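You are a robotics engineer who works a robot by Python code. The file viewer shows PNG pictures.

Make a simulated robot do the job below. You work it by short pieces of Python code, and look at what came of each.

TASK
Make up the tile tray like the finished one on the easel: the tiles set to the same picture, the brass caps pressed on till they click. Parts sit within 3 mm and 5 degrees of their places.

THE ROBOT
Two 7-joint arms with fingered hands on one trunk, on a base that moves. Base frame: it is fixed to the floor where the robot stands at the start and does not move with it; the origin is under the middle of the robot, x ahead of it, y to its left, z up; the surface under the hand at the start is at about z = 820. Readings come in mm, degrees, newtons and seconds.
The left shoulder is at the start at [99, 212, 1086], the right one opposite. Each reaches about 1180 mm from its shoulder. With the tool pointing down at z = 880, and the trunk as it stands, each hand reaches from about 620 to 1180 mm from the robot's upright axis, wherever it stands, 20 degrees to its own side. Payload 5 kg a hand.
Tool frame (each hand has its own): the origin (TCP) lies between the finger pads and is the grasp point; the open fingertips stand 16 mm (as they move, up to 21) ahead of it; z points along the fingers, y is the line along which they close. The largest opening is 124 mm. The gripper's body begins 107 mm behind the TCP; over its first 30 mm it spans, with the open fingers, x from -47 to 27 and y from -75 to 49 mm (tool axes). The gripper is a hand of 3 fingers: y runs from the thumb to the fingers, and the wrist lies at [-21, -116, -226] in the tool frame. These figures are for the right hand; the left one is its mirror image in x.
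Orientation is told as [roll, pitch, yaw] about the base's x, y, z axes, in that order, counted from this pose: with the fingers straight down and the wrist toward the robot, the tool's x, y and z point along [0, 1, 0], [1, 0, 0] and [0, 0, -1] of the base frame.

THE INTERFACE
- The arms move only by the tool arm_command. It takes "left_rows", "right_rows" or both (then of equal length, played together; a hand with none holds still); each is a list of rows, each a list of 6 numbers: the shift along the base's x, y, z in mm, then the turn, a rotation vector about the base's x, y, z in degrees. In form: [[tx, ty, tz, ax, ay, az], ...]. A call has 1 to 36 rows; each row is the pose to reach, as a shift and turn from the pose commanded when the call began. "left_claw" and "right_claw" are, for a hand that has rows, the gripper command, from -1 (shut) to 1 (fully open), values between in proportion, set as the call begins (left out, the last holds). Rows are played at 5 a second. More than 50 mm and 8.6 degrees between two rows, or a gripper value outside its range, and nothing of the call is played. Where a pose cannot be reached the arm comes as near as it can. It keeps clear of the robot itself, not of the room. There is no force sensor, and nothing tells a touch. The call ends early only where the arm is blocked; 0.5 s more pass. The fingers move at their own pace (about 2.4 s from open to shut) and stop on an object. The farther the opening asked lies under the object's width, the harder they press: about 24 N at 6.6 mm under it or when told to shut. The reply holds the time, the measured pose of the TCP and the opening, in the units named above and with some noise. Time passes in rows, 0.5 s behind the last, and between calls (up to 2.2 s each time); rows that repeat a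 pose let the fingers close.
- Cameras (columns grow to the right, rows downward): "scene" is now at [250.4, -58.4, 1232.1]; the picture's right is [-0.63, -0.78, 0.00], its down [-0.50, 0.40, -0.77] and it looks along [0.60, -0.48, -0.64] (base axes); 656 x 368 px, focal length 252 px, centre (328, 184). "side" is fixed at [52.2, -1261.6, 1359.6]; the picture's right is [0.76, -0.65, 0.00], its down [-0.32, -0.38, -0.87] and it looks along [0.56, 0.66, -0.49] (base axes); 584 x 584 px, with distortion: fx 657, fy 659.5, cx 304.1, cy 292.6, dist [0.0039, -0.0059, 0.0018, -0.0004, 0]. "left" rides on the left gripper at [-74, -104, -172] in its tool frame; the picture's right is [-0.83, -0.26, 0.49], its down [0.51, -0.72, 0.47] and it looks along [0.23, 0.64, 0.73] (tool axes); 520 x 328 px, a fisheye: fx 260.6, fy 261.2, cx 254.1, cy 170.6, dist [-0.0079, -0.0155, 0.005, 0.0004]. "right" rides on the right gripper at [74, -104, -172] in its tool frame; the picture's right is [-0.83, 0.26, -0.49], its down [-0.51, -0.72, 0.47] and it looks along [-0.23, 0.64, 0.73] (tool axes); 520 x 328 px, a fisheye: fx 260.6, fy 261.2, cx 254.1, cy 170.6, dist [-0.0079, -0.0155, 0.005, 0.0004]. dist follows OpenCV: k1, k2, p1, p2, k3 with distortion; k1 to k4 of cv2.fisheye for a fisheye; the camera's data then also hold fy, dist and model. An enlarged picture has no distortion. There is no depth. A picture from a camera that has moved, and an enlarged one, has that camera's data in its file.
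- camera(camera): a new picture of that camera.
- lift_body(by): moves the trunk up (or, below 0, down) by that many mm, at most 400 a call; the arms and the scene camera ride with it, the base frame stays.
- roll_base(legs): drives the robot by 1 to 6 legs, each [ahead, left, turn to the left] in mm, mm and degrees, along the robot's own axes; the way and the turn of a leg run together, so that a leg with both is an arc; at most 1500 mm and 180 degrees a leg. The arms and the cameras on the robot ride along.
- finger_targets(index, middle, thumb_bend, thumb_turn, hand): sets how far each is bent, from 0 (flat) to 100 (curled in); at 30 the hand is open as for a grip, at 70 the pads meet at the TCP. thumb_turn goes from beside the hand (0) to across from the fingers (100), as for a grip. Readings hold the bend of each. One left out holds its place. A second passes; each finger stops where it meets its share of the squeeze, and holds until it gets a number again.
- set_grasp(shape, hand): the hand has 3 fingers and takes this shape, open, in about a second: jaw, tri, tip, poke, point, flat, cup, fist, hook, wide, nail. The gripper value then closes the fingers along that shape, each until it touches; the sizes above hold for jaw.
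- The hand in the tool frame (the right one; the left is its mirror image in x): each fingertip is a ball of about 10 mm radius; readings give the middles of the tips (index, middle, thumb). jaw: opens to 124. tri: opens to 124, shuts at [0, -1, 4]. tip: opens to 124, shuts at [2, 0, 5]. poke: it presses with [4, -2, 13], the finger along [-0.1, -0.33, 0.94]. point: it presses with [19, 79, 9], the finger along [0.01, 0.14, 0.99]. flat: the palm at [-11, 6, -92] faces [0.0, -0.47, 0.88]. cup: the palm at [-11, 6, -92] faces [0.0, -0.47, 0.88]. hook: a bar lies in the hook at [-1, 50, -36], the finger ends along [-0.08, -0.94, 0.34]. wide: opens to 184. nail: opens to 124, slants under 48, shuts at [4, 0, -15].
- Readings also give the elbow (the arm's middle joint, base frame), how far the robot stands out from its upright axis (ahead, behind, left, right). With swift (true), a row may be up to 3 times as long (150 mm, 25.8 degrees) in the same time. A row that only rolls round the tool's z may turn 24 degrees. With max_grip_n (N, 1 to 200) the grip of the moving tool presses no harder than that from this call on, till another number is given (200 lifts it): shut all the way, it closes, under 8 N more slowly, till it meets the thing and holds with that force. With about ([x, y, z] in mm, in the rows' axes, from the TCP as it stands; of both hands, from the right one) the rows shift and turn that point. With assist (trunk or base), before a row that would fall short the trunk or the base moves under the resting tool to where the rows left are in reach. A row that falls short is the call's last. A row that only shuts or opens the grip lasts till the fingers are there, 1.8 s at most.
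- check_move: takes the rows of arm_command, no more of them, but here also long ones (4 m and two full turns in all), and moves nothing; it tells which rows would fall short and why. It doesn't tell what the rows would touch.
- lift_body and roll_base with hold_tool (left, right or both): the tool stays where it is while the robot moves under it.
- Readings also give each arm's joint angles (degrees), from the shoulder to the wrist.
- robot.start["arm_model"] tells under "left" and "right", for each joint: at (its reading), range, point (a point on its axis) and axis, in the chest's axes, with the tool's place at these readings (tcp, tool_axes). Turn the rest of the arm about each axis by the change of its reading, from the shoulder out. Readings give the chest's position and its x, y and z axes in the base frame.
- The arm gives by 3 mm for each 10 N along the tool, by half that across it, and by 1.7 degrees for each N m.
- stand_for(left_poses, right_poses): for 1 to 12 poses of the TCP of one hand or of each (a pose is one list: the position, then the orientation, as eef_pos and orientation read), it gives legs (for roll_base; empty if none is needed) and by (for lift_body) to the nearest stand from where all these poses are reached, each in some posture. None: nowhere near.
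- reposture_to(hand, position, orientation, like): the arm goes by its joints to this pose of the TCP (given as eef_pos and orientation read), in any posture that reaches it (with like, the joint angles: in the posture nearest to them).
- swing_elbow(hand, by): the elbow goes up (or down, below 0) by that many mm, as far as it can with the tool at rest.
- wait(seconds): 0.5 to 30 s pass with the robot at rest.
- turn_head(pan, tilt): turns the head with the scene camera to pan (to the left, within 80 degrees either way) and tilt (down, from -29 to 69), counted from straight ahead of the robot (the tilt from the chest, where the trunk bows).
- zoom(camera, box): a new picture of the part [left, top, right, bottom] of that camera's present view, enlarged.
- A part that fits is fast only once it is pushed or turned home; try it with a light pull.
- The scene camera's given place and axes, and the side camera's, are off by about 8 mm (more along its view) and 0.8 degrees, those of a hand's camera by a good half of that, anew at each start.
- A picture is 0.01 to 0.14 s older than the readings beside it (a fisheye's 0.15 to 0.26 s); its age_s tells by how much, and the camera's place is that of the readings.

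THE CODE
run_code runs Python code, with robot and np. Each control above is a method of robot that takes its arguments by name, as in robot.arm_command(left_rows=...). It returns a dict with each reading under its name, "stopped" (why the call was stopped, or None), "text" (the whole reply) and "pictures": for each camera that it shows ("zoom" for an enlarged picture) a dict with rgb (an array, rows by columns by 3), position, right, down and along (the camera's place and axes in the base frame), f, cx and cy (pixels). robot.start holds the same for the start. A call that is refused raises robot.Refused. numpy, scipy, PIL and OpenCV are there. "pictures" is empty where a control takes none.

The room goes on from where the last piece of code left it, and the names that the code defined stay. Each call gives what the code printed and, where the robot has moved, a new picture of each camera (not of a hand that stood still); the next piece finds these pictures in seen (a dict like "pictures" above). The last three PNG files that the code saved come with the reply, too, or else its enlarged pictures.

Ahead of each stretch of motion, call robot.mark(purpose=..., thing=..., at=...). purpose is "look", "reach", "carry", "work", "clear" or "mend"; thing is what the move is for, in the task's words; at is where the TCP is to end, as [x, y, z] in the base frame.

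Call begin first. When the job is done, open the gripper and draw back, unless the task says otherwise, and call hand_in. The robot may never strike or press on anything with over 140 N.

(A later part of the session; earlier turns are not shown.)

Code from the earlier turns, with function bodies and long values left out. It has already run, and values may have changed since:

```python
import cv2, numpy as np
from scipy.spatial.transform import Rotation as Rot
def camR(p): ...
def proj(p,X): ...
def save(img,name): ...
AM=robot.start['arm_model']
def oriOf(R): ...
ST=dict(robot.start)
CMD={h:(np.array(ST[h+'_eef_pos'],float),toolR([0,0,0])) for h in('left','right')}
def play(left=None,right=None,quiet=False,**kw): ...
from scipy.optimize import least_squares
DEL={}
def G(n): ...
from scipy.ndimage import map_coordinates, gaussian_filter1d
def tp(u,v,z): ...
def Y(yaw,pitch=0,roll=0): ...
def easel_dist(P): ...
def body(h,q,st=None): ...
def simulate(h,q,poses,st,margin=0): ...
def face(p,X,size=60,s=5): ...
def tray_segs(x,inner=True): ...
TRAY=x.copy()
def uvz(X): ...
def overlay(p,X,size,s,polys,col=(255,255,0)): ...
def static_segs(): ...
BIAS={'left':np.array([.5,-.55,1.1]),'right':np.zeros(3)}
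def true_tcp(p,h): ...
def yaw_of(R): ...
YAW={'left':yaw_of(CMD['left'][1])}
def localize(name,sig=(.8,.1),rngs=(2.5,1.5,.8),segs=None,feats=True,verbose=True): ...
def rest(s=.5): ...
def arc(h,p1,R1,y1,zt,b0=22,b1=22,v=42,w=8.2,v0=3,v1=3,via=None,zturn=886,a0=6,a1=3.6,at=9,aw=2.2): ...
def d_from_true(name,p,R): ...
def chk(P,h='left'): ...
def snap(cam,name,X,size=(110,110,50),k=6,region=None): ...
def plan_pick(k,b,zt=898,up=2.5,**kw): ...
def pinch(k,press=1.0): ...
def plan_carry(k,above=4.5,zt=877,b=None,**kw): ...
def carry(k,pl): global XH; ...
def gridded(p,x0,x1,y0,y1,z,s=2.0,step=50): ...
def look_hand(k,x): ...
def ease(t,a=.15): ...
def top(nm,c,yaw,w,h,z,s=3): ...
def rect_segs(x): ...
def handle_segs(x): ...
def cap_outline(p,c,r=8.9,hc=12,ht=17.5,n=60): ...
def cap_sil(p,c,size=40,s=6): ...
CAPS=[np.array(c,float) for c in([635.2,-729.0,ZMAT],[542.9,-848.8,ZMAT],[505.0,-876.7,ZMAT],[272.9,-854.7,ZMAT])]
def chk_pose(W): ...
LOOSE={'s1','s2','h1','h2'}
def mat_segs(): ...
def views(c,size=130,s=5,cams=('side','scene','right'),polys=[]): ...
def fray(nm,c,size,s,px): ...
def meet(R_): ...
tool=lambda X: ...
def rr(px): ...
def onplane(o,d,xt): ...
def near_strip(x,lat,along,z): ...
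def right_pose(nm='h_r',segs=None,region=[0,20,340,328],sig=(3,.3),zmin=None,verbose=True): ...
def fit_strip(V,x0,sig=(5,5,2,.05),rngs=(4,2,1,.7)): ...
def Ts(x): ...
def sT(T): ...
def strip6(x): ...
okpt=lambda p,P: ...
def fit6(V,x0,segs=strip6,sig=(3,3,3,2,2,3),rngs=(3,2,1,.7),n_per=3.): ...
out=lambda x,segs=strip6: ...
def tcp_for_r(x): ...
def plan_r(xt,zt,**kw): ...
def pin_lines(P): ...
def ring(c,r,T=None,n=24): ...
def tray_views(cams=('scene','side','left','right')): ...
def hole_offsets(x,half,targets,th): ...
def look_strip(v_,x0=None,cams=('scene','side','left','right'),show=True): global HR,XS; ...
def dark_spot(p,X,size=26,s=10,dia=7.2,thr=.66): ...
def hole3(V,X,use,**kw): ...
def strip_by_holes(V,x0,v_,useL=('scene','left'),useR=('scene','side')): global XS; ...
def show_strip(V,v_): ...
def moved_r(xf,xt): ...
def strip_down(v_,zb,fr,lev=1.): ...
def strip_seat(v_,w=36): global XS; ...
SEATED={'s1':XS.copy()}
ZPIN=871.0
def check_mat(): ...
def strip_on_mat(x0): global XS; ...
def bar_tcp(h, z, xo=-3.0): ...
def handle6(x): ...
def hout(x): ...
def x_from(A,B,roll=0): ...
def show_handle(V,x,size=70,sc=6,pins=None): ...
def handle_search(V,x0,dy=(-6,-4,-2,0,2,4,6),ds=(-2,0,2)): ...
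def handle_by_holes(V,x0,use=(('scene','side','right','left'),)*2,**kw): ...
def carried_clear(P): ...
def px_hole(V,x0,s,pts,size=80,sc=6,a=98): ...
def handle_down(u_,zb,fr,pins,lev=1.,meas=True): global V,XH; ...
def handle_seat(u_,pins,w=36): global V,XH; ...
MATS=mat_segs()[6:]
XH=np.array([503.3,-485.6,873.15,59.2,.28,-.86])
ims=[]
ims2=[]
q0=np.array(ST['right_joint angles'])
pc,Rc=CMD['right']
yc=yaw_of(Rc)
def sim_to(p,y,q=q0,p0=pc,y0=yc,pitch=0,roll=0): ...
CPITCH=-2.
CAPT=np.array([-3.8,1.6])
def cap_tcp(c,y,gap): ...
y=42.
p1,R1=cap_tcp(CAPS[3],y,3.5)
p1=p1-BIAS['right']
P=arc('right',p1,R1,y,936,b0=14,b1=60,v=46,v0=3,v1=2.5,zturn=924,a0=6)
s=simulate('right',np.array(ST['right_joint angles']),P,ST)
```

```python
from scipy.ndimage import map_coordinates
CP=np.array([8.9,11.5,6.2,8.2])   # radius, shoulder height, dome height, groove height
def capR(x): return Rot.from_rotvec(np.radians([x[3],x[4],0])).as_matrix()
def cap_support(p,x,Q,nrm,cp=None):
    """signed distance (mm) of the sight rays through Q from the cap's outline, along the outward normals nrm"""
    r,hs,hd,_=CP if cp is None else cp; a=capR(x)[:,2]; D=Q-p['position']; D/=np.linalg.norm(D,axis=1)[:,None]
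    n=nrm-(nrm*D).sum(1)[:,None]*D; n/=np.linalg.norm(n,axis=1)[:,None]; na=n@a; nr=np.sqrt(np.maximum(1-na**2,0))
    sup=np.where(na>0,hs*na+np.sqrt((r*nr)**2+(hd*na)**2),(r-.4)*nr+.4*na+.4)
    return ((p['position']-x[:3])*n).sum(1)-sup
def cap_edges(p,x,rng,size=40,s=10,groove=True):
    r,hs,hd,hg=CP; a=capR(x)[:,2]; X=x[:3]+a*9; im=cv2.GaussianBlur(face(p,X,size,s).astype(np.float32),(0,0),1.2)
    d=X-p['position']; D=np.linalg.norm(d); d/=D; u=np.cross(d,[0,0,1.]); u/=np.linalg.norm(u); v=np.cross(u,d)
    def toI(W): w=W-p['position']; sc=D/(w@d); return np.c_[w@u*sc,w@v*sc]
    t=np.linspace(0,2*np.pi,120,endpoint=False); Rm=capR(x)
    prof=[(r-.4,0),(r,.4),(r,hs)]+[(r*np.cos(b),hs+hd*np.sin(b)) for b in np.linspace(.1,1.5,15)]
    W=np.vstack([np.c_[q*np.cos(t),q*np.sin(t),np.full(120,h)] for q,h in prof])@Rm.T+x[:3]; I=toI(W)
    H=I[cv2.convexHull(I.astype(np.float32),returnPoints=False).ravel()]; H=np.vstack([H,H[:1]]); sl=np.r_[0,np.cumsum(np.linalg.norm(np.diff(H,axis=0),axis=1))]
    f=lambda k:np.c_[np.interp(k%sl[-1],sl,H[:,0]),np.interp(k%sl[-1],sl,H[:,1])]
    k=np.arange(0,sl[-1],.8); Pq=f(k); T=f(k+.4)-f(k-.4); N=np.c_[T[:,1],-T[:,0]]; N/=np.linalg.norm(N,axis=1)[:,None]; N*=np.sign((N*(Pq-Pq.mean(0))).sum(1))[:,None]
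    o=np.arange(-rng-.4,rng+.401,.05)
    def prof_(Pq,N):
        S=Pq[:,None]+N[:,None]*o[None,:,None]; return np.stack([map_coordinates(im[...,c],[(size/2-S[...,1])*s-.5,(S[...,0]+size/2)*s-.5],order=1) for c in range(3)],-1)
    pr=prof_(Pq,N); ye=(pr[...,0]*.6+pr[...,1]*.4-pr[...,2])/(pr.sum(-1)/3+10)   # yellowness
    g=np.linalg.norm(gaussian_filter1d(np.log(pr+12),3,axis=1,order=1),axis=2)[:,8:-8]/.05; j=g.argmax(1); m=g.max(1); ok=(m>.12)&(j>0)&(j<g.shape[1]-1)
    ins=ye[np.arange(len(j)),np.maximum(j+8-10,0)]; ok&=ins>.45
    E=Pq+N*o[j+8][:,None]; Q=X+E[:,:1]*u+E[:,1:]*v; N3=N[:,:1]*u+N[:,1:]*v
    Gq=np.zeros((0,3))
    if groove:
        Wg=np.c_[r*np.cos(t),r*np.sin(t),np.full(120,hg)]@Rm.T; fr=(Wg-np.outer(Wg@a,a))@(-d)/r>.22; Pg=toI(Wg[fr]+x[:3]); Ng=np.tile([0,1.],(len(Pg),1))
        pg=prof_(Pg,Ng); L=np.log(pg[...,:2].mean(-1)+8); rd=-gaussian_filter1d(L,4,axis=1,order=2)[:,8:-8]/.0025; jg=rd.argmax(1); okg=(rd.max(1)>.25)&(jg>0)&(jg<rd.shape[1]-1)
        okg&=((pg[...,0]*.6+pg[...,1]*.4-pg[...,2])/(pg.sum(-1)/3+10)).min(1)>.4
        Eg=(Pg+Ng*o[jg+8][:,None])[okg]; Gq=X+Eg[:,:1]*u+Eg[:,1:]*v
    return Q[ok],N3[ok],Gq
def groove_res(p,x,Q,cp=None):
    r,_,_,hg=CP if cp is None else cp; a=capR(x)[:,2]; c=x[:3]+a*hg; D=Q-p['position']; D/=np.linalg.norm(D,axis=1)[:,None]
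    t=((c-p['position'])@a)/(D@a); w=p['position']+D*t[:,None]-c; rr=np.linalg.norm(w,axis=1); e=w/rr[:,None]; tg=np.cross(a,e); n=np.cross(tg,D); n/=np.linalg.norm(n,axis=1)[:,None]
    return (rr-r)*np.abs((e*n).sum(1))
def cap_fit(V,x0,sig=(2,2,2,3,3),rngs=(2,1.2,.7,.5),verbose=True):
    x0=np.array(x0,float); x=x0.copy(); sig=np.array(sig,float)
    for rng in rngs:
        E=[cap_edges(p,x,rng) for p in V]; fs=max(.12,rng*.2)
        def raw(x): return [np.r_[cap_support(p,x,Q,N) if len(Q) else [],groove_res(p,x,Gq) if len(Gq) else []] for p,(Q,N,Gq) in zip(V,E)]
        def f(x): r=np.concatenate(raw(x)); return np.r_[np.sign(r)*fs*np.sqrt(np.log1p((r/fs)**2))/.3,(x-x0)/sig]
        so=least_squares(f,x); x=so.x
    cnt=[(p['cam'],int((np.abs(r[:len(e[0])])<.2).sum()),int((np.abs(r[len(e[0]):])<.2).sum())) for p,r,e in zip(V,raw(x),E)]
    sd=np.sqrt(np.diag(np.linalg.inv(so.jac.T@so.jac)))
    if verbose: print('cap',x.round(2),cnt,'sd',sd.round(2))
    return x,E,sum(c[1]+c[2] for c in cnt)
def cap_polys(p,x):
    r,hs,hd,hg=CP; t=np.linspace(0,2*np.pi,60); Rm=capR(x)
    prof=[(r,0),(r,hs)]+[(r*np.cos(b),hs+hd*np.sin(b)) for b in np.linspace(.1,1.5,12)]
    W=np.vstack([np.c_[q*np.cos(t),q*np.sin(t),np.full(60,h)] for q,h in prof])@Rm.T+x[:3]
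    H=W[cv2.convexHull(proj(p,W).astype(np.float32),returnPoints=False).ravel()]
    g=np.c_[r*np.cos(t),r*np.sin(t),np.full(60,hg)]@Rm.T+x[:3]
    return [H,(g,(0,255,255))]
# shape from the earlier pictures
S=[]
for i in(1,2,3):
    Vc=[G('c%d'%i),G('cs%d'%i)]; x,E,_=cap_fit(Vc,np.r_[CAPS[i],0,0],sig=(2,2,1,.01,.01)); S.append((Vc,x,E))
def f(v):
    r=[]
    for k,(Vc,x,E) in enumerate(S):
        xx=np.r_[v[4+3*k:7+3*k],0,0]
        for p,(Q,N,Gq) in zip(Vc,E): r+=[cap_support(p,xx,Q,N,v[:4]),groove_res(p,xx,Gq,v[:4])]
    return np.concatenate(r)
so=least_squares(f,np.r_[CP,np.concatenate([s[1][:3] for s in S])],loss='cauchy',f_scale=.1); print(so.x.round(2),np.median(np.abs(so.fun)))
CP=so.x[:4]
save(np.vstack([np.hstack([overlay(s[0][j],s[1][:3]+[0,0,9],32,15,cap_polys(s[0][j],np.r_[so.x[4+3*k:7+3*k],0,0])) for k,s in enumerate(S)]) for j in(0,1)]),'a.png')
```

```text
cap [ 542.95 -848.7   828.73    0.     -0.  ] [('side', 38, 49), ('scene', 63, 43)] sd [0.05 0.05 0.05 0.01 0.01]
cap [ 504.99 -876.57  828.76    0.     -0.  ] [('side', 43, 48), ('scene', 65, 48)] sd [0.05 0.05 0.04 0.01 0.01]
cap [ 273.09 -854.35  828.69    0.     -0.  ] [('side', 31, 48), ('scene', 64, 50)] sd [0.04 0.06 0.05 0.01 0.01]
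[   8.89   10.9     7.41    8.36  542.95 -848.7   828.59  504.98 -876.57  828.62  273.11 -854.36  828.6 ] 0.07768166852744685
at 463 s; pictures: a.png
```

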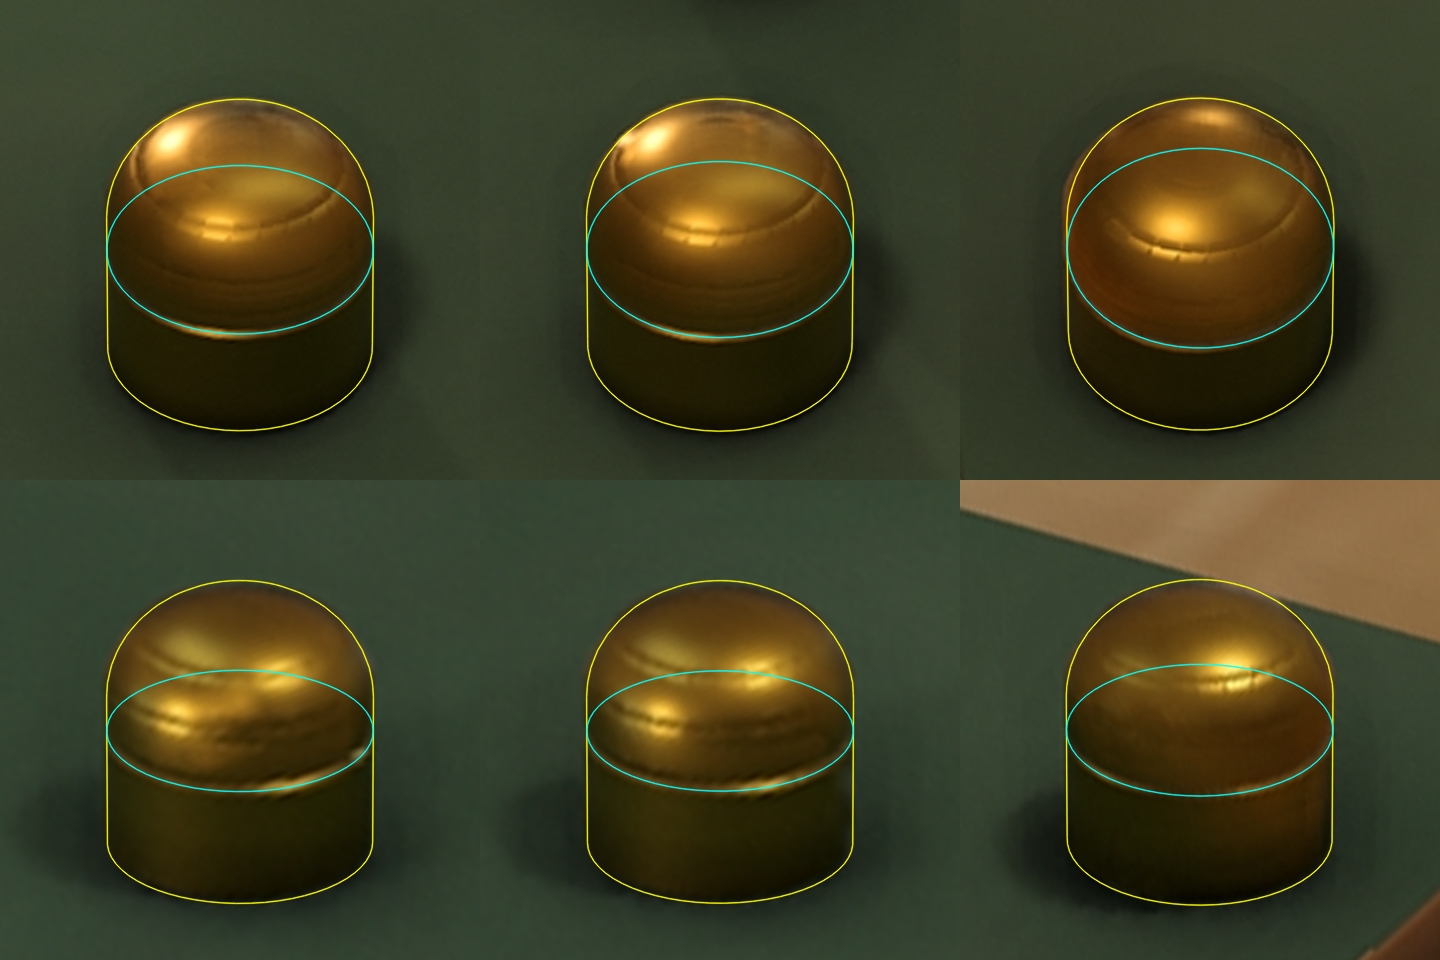

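```python
CAPX={1:np.r_[so.x[4:7],0,0],2:np.r_[so.x[7:10],0,0],3:np.r_[so.x[10:13],0,0]}
pr,tpos,tR=right_pose(segs=MATS+static_segs(),region=[150,0,400,328],sig=(2.5,.15))
x,E,_=cap_fit([pr],CAPX[3],sig=(1,1,1,.01,.01)); print('seen - known',(x-CAPX[3])[:3].round(2))
print('cap in tool',tR.T@(x[:3]-tpos))
save(overlay(pr,x[:3]+[0,0,9],40,15,cap_polys(pr,x)),'a.png')
```

```text
h_r d [ 0.74  4.39 -0.55  0.48 -0.11 -0.03] rim [  0  31 111  95  71  13   0   0] div 65 of 74 feats 0
true tcp [ 268.9  -855.37  844.98] -cmd [ 1.23 -1.82 -1.32] [ 0.17 -2.33 42.31]
cap [ 273.3  -856.49  828.44    0.      0.  ] [('right', 66, 44)] sd [0.44 0.07 0.6  0.01 0.01]
seen - known [ 0.18 -2.12 -0.15]
cap in tool [-3.84  1.82 16.61]
at 463 s; pictures: a.png
```

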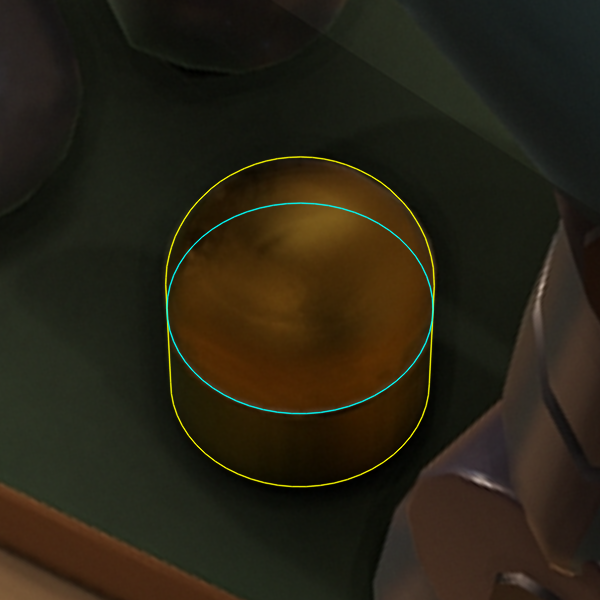

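```python
p,R=CMD['right']
play(right=[(p+[0,0,-z],R) for z in(1.6,2.6,3.0)],quiet=True)
play(right=[CMD['right']],right_claw=-1,max_grip_n=10); print(ST['right_fingertips'])
def hand_view(nm='h_r',region=[215,185,300,275],d=None):
    snap('right',nm,None,region=region); p,R=CMD['right']; DEL[nm]=d_from_true(nm,p+BIAS['right'],R); return G(nm)
BIAS['right']=np.array([1.7,.6,-.6])
pr=hand_view(); c=CAPX[3][:3]+[0,0,9]
Vc=[snap('side','h_sd',c,(70,70,70)),snap('scene','h_sc',c,(70,70,70)),pr]
x,E,_=cap_fit(Vc,CAPX[3]); tpos,tR=true_tcp(pr,'right'); print('cap in tool',tR.T@(x[:3]-tpos))
save(np.hstack([overlay(v,c,60,10,cap_polys(v,x)) for v in Vc]),'a.png')
```

```text
t=466.2 right pos [269.2, -853.0, 844.5] ori [0.0, -1.9, 42.1] w 4.7 | err [1.5 0.5 1.2] [-0.1  0.1  0.1] q [-28, 71, 70, 98, 117, -78, -64]
[[8.0, 7.1, 5.4], [-16.7, 8.6, 5.2], [-0.2, -20.7, 3.9]]
cap [ 271.49 -854.79  831.07   -1.61   -0.8 ] [('side', 6, 17), ('scene', 0, 0), ('right', 3, 4)] sd [0.47 0.62 0.43 1.76 1.48]
cap in tool [-2.82 -0.05 11.62]
at 466 s; pictures: scene, right, side, a.png
```

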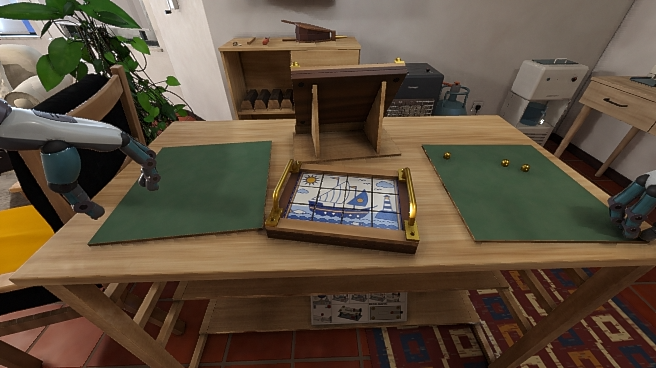

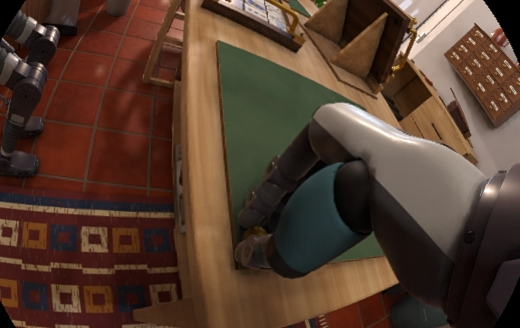

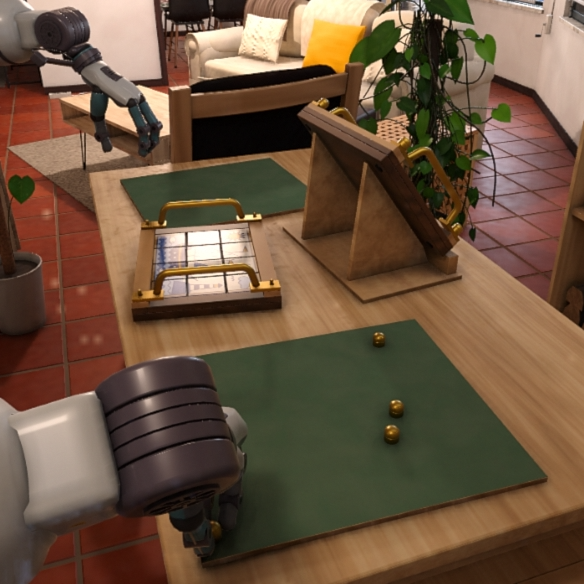

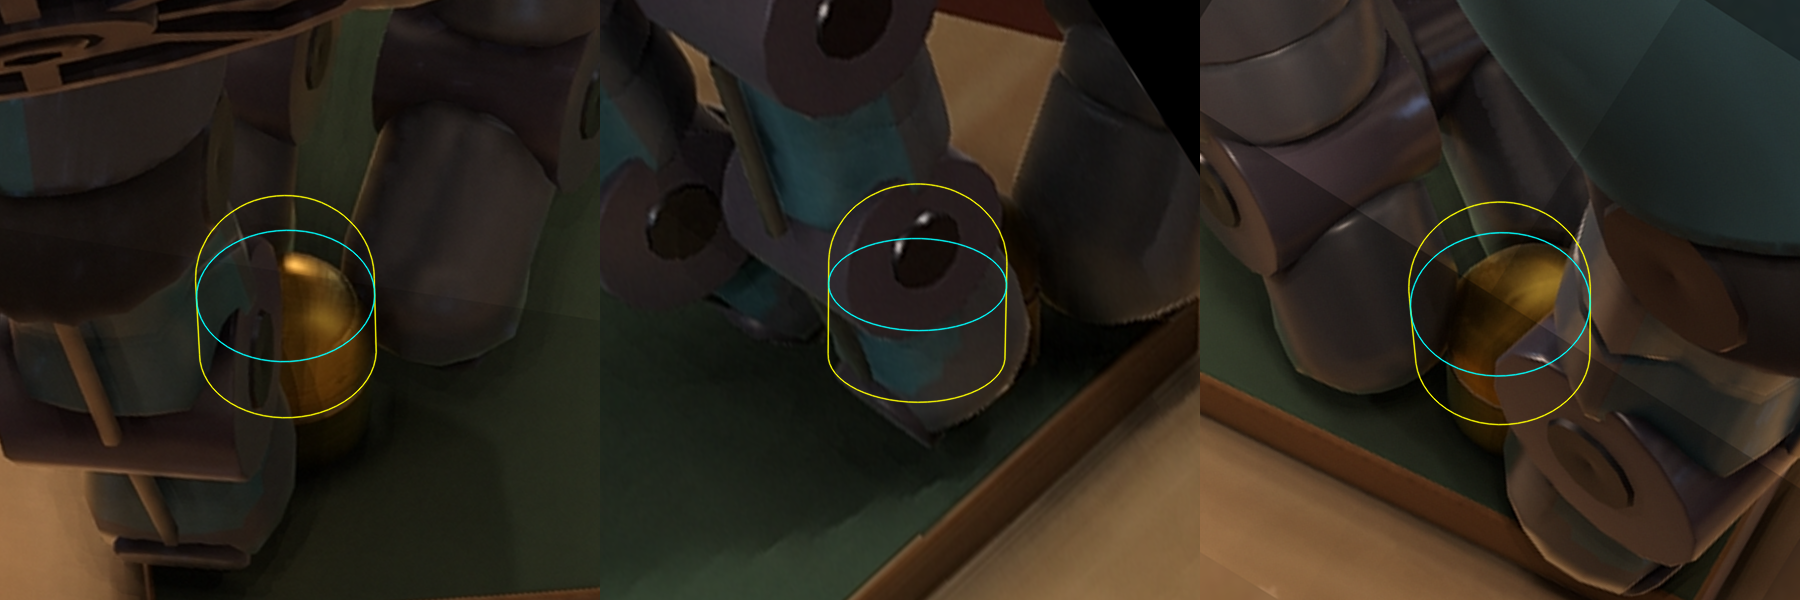

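```python
p,R=CMD['right']
robot.mark(purpose='carry',thing='brass cap',at=(p+[0,0,14]).round().tolist())
play(right=[(p+[0,0,z],R) for z in (.7,1.6,3,5.5,9,12.5,14)]); rest(); print(ST['right_fingertips'])
pr=hand_view(); tpos,tR=true_tcp(pr,'right'); c0=tpos+tR@np.array([-4,-4,14.]); c=c0+[0,0,9]
Vc=[snap('side','h_sd',c,(70,70,70)),snap('scene','h_sc',c,(70,70,70)),pr]
def bright(im,g=.6): return 255*(np.clip(im/255.,0,1)**g)
save(bright(np.hstack([overlay(v,c,60,10,cap_polys(v,np.r_[c0,0,0])) for v in Vc])),'a.png')
```

```text
t=468.0 right pos [269.0, -853.8, 856.0] ori [0.1, -2.4, 42.1] w 4.1 | err [ 1.3 -0.3 -1.3] [ 0.3 -0.2  0.1] q [-27, 71, 71, 98, 117, -80, -64]
[[8.8, 7.0, 5.4], [-16.7, 8.6, 5.2], [0.2, -18.8, 3.9]]
at 469 s; pictures: scene, right, side, a.png
```

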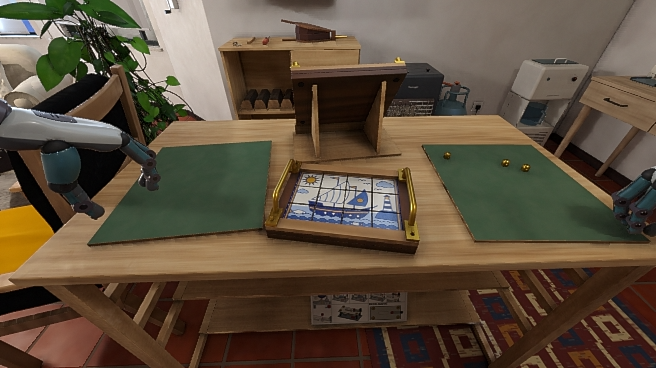

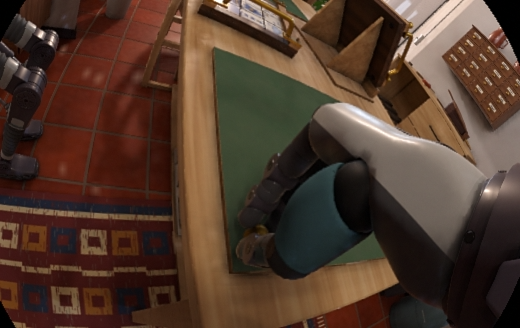

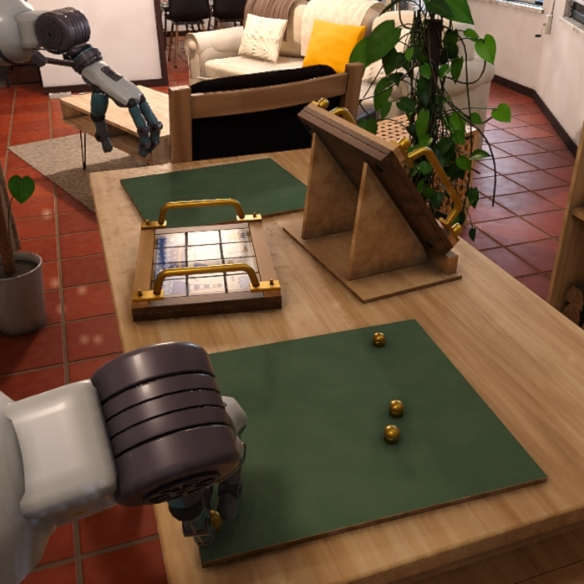

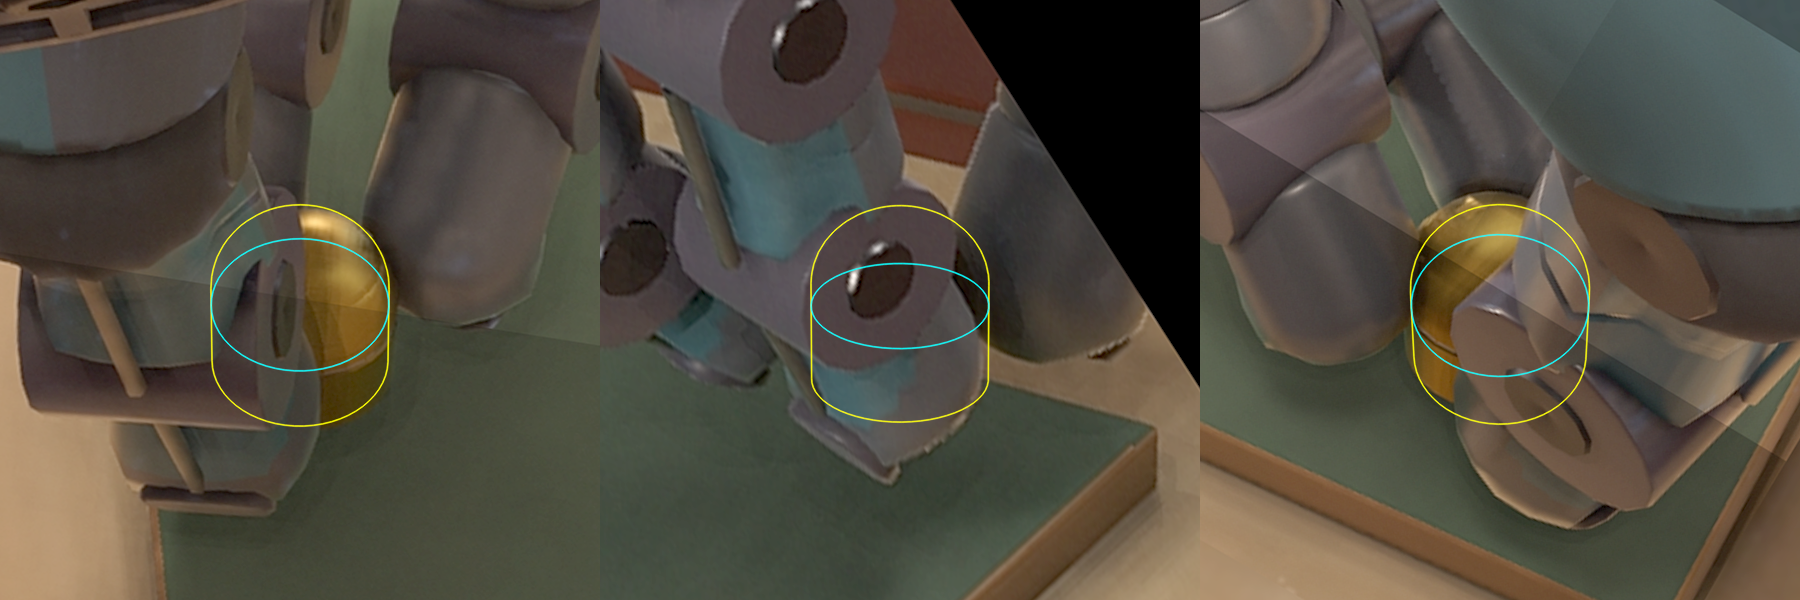

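```python
x,E,_=cap_fit([Vc[0],Vc[2]],np.r_[c0+[.3,0,.3],0,0],sig=(2,2,2,5,5),rngs=(1.5,1,.7,.5)); print('cap in tool',tR.T@(x[:3]-tpos),tR.T@capR(x)[:,2])
def cap_show(V,x,size=40,s=12,pin=None,E=None,name='a.png'):
    ims=[]
    for i,v in enumerate(V):
        c=x[:3]+[0,0,9 if pin is None else 4]; ex=[]
        if pin is not None: ex=[(np.array([np.r_[pin[:2],862.7],np.r_[pin[:2],ZPIN]]),(255,0,255))]
        if E is not None: ex+=[(np.array([q,q+[0,0,.1]]),(255,0,0)) for q in np.vstack([E[i][0],E[i][2]])]
        ims.append(np.vstack([bright(overlay(v,c,size,s,[])),bright(overlay(v,c,size,s,cap_polys(v,x)+ex))]))
    save(np.hstack(ims),name)
cap_show([Vc[0],Vc[2]],x,E=E)
```

```text
cap [ 269.18 -859.12  842.5     0.17    4.56] [('side', 27, 20), ('right', 15, 7)] sd [0.19 0.18 0.18 0.94 1.38]
cap in tool [-4.48 -4.78 14.01] [-0.06  0.09 -0.99]
at 469 s; pictures: a.png
```

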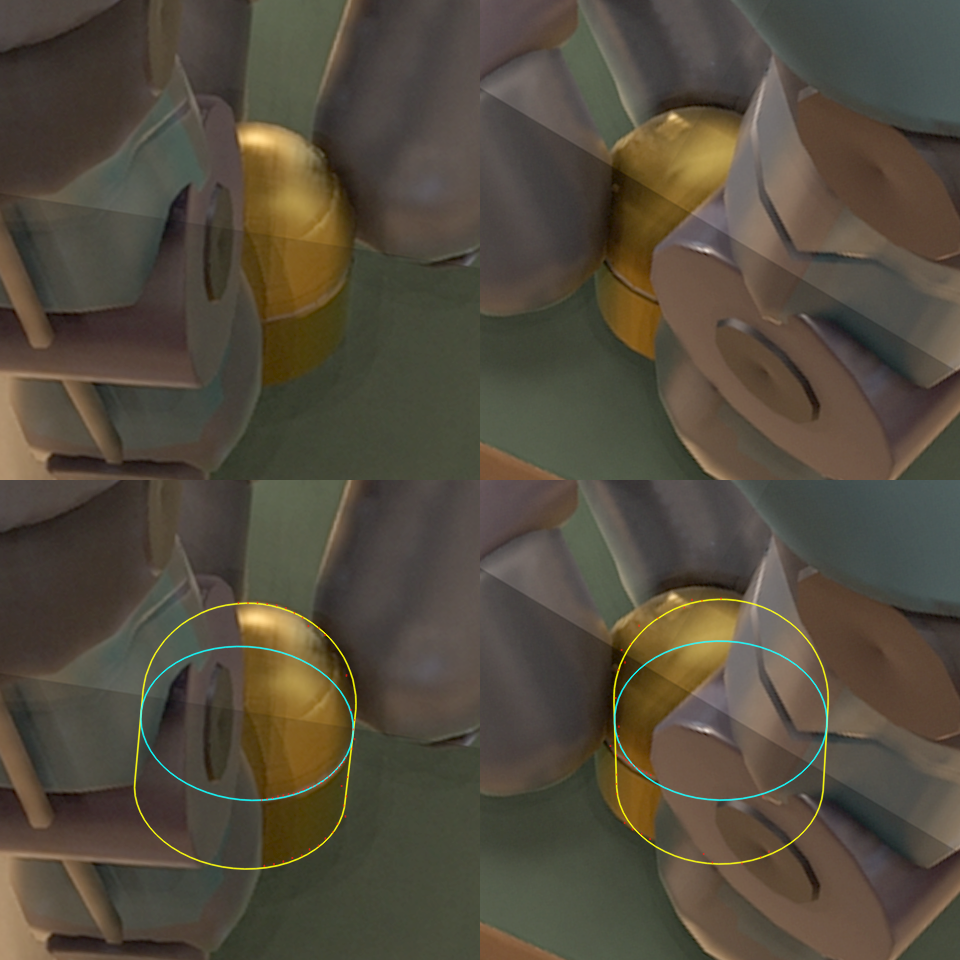

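```python
ZFOOT=862.7
CH=np.array([-4.2,-4.2,14.0])
PIN={'NR':tp(134.2,-100.6,ZPIN),'FR':tp(134.3,100.6,ZPIN),'NL':tp(-134.3,-100.6,ZPIN),'FL':tp(-134.3,100.6,ZPIN)}
y=76.; R1=Y(y,CPITCH); BIAS['right']=np.array([1.2,0.,0.])
p1=PIN['NR']+[0,0,10]-R1@CH-BIAS['right']
P=arc('right',p1,R1,y,922,b0=45,b1=18,v=38,v0=4,v1=2,zturn=870,a0=5,a1=2.8,at=6); s=simulate('right',np.array(ST['right_joint angles']),P,ST); print(len(P),s)
if chk(P,'right'):
    robot.mark(purpose='carry',thing='brass cap',at=p1.round().tolist())
    play(right=P); YAW['right']=y; rest(); print(ST['right_fingertips'])
    V=tray_views(('scene','side','right'))
    cap_show(V,np.r_[PIN['NR']+[0,0,10],0,0],size=56,s=10,pin=PIN['NR'])
```

```text
24 (array([-31.34, 103.32,  68.58, 126.67, 121.39, -57.81, -45.83]), 0.3, 288, 142, 4)
every row is in reach
t=473.6 right pos [414.7, -430.0, 893.9] ori [0.1, -2.3, 75.8] w 3.1 | err [ 2.1  0.6 -1.2] [ 0.3  0.  -0.2] q [-33, 103, 70, 126, 121, -57, -46]
[[8.8, 7.0, 5.4], [-16.7, 8.6, 5.2], [1.5, -19.2, 4.5]]
  h_right d [-1.   -1.02 -0.96 -0.14  0.15  0.31] rim [30  1  0 15 29  4  0  4] div 0 of 0 feats 23
at 474 s; pictures: scene, right, side, a.png
```

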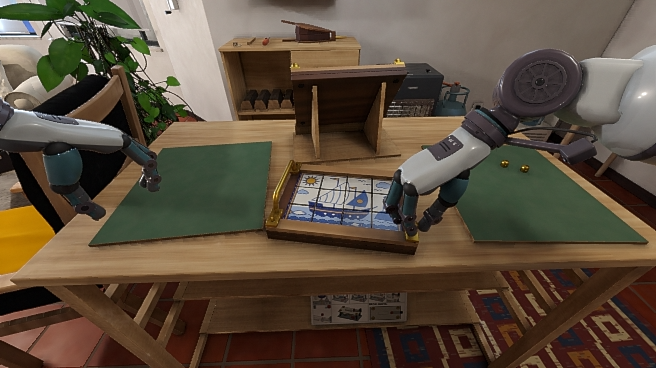

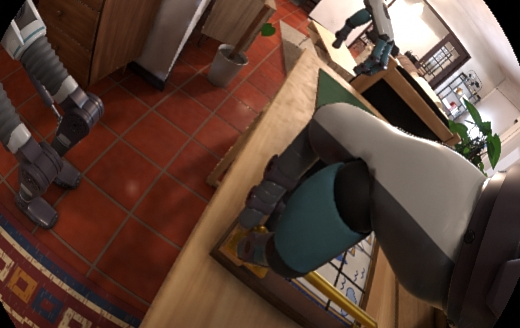

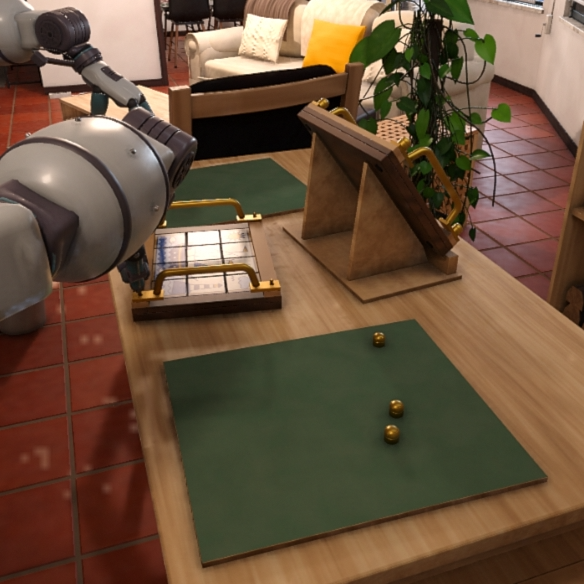

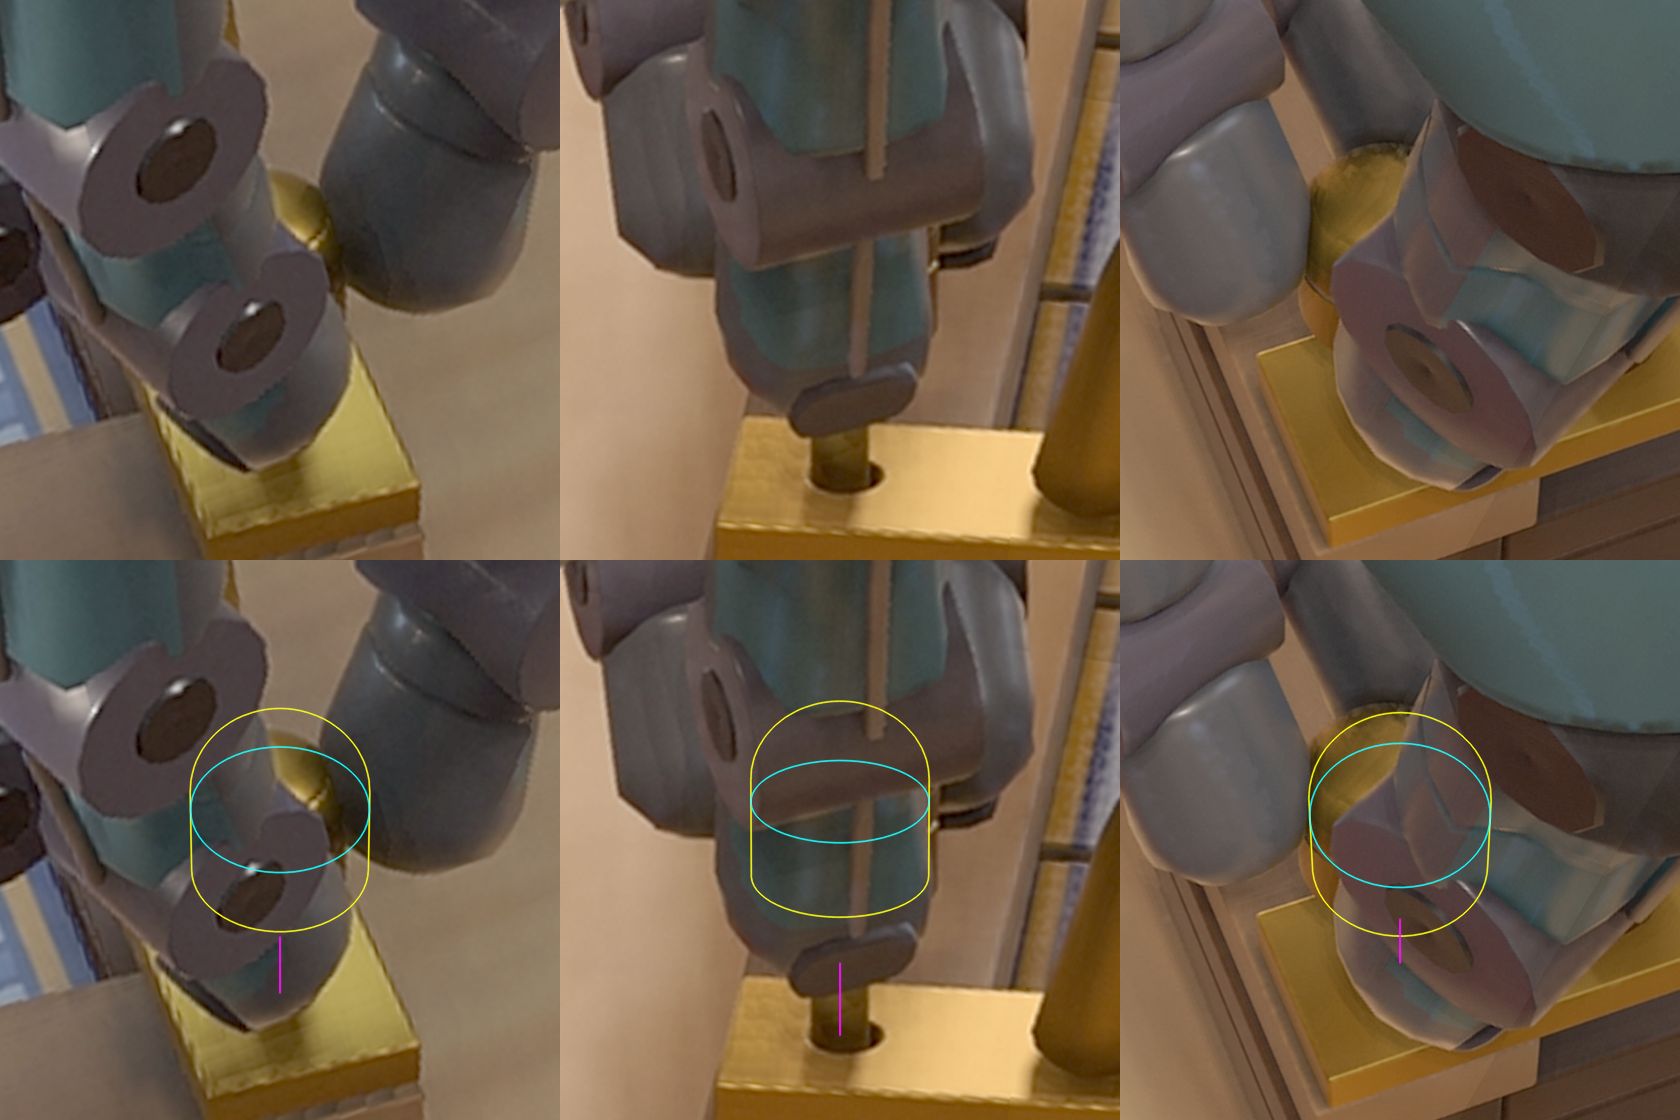

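```python
for nm,sg in(('h_scene',(2.5,.3)),('h_side',(.05,.005))): localize(nm,sg,rngs=(4,2.5,1.5,.8))
V=[G('h_scene'),G('h_side'),G('h_right')]
CC=PIN['NR']+[0,0,19]
save(np.hstack([bright(overlay(v,CC,32,20,[]),.55) for v in V]),'a.png')
save(np.hstack([bright(overlay(Vc[0],c,32,20,[]),.55),bright(overlay(Vc[2],c,32,20,[]),.55)]),'b.png')
save(np.hstack([overlay(v,PIN['NR'],130,5,hout(SEATED['h2'])+out(SEATED['s2'])) for v in V]),'c.png')
```

```text
h_scene d [ 0.    0.37  0.05  0.04 -0.    0.  ] rim [15  2 46 12 10 21 42  5] div 0 of 0 feats 184
  h_side d [-0.    0.    0.01  0.   -0.   -0.  ] rim [76 57 63 16 29  4 61 19] div 0 of 0 feats 87
at 474 s; pictures: a.png, b.png, c.png
```

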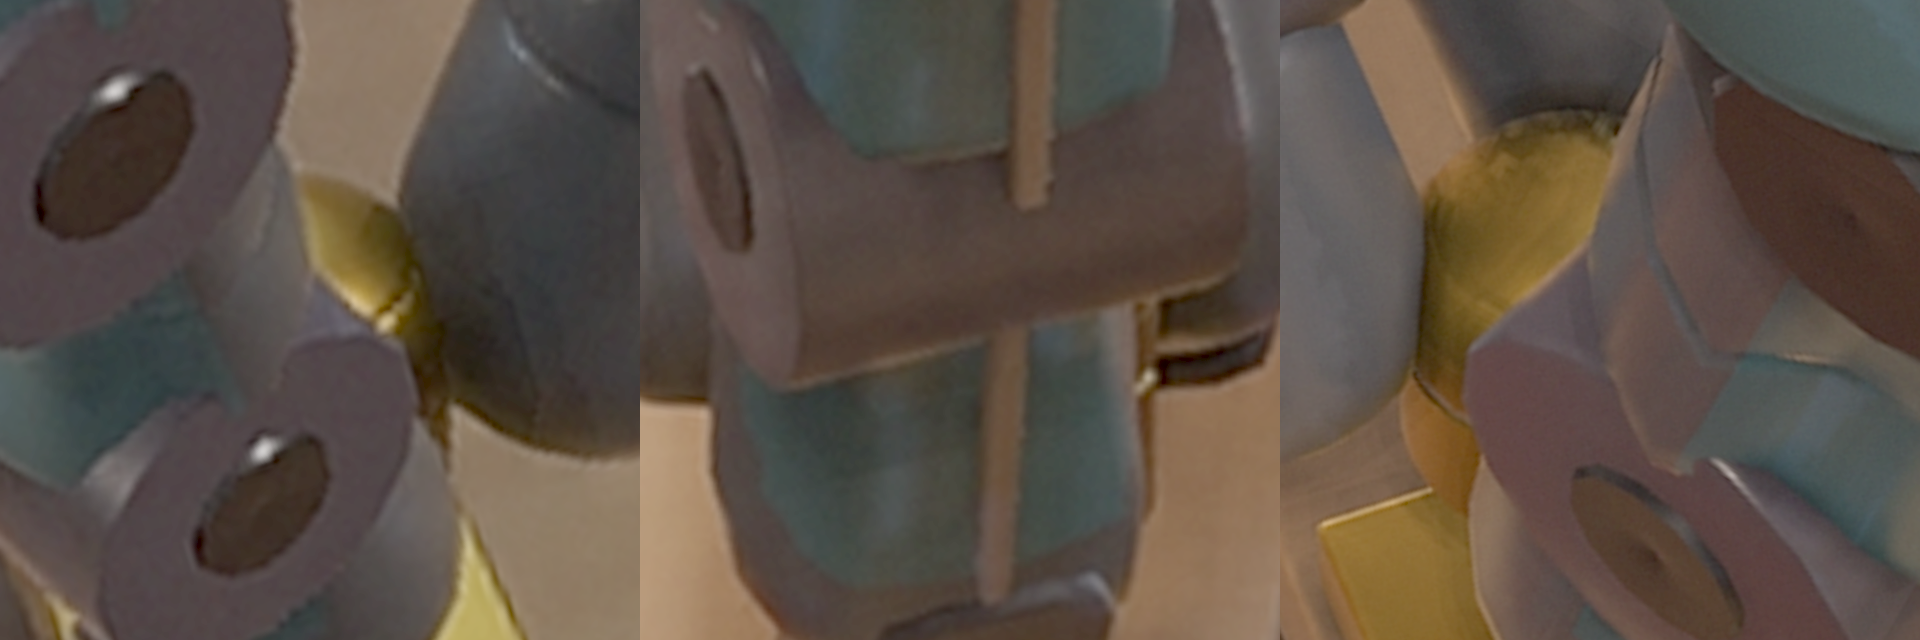

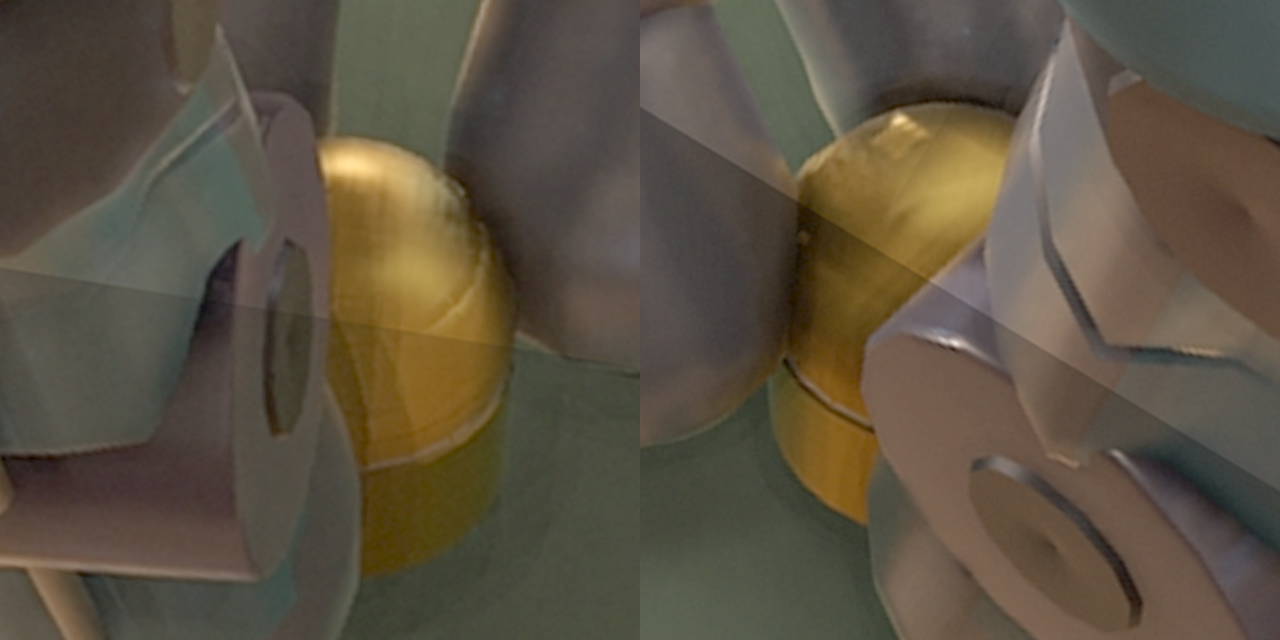

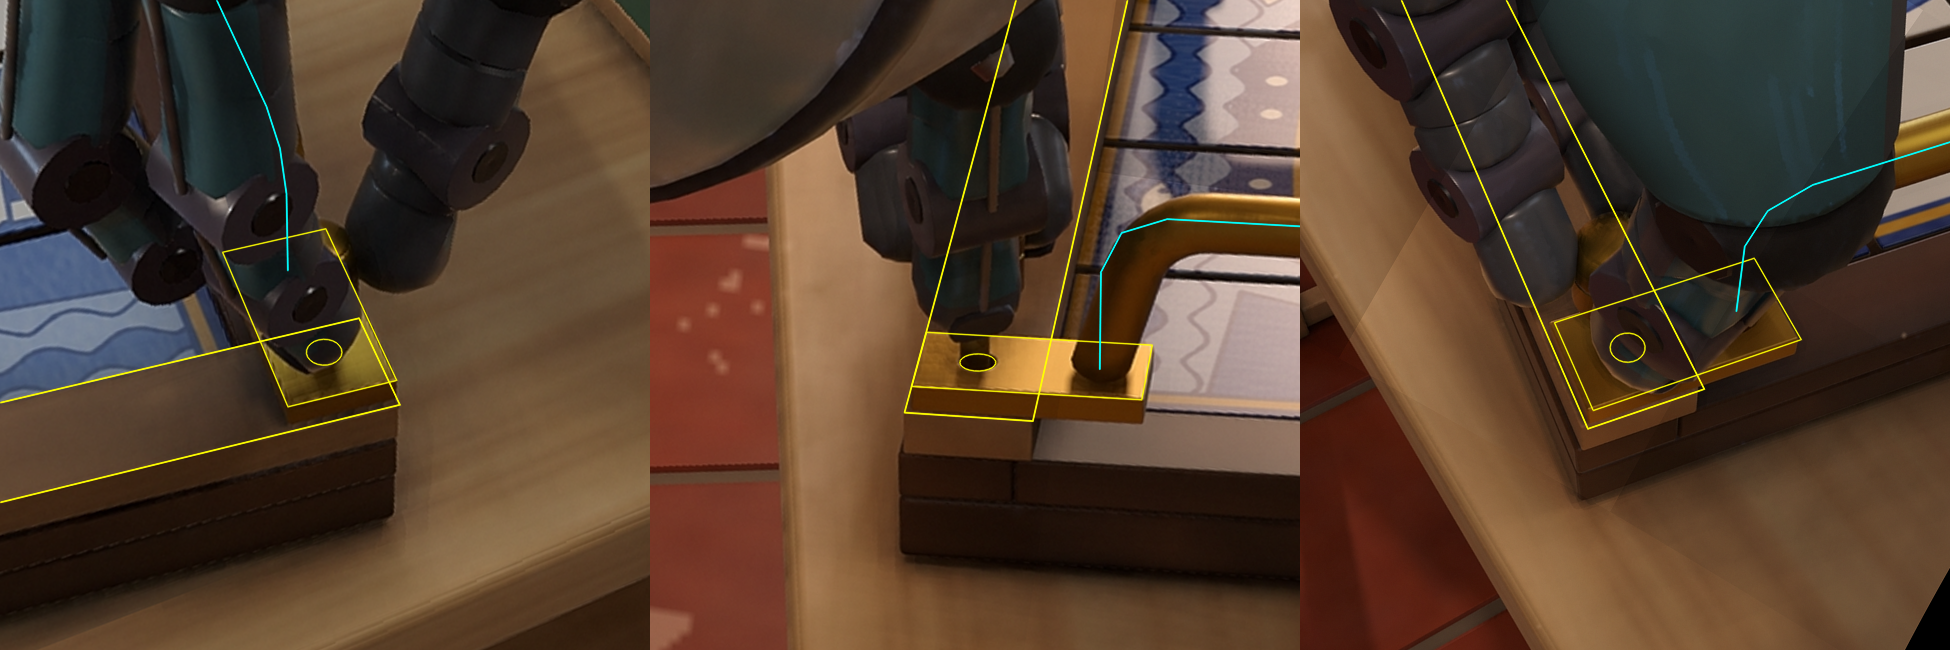

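```python
def static_segs():
    S0=tray_segs(TRAY); S=[]
    for A,B,nr,opt in S0:
        a,b=uvz(A),uvz(B)
        if abs(a[0]-b[0])<5: S.append((tp(a[0],-62,a[2]),tp(a[0],62,a[2]),nr,opt))
    for k in('s1','s2'):
        T=Ts(SEATED[k]); c_=T[:3,3]; u,v,n=T[:3,:3].T
        for sg in(1,-1): S.append((c_+sg*12.89*v-118*u,c_+sg*12.89*v+118*u,sg*v,{}))
    for k in('h1','h2'): S+=handle6(SEATED[k])
    return S
print(len(static_segs()))
for nm,sg in(('h_scene',(1,.1)),('h_right',(1.5,.15))): localize(nm,sg,rngs=(2,1.2,.8),segs=static_segs())
V=[G('h_scene'),G('h_side'),G('h_right')]
def sil_dist(p,x,D):
    r,hs,hd,_=CP; a=capR(x)[:,2]; o=[]
    t=np.linspace(0,2*np.pi,360,endpoint=False)
    for d in D:
        u=np.cross(d,[0,0,1.]); u/=np.linalg.norm(u); v=np.cross(u,d); n=np.outer(np.cos(t),u)+np.outer(np.sin(t),v); na=n@a; nr=np.sqrt(np.maximum(1-na**2,0))
        sup=np.where(na>0,hs*na+np.sqrt((r*nr)**2+(hd*na)**2),(r-.4)*nr+.4*na+.4); o.append((n@(p['position']-x[:3])-sup).max())
    return np.array(o)
def rays_of(p,c,pts,size=32,s=20):
    d=np.array(c)-p['position']; d/=np.linalg.norm(d); u=np.cross(d,[0,0,1.]); u/=np.linalg.norm(u); v=np.cross(u,d); pts=np.array(pts,float).reshape(-1,2)
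    X=np.array(c)+np.outer((pts[:,0]+.5)/s-size/2,u)+np.outer(size/2-(pts[:,1]+.5)/s,v); D=X-p['position']; return D/np.linalg.norm(D,axis=1)[:,None]
def manual_fit(obs,x0,sig=(3,3,3,10,10)):
    x0=np.array(x0,float)
    def raw(x): return np.concatenate([np.r_[sil_dist(p,x,Ds),groove_res(p,x,p['position']+Dg) if len(Dg) else []] for p,Ds,Dg in obs])
    so=least_squares(lambda x:np.r_[raw(x)/.2,(x-x0)/sig],x0,loss='soft_l1',diff_step=None,x_scale=1.); sd=np.sqrt(np.diag(np.linalg.inv(so.jac.T@so.jac)))
    print('cap',so.x.round(2),'sd',sd.round(2),'res',raw(so.x).round(1)); return so.x
# the rays were picked in views made before the last localisation: keep them fixed to the camera
def ob(nm,old,c,sil,gr):
    new=G(nm); M=camR(old).T@camR(new); return (new,rays_of(old,c,sil)@M,rays_of(old,c,gr)@M if len(gr) else np.zeros((0,3)))
```

```text
20
  h_scene d [-0.18 -0.27 -0.07 -0.03  0.02 -0.01] rim [13 31 12 32 73 77 71 78] div 73 of 104 feats 186
  h_right d [-0.26  1.92  0.96  0.22  0.15 -0.02] rim [21  0 24  0 34 43  5  3] div 7 of 11 feats 23
at 474 s; pictures: none, as the robot has not moved
```

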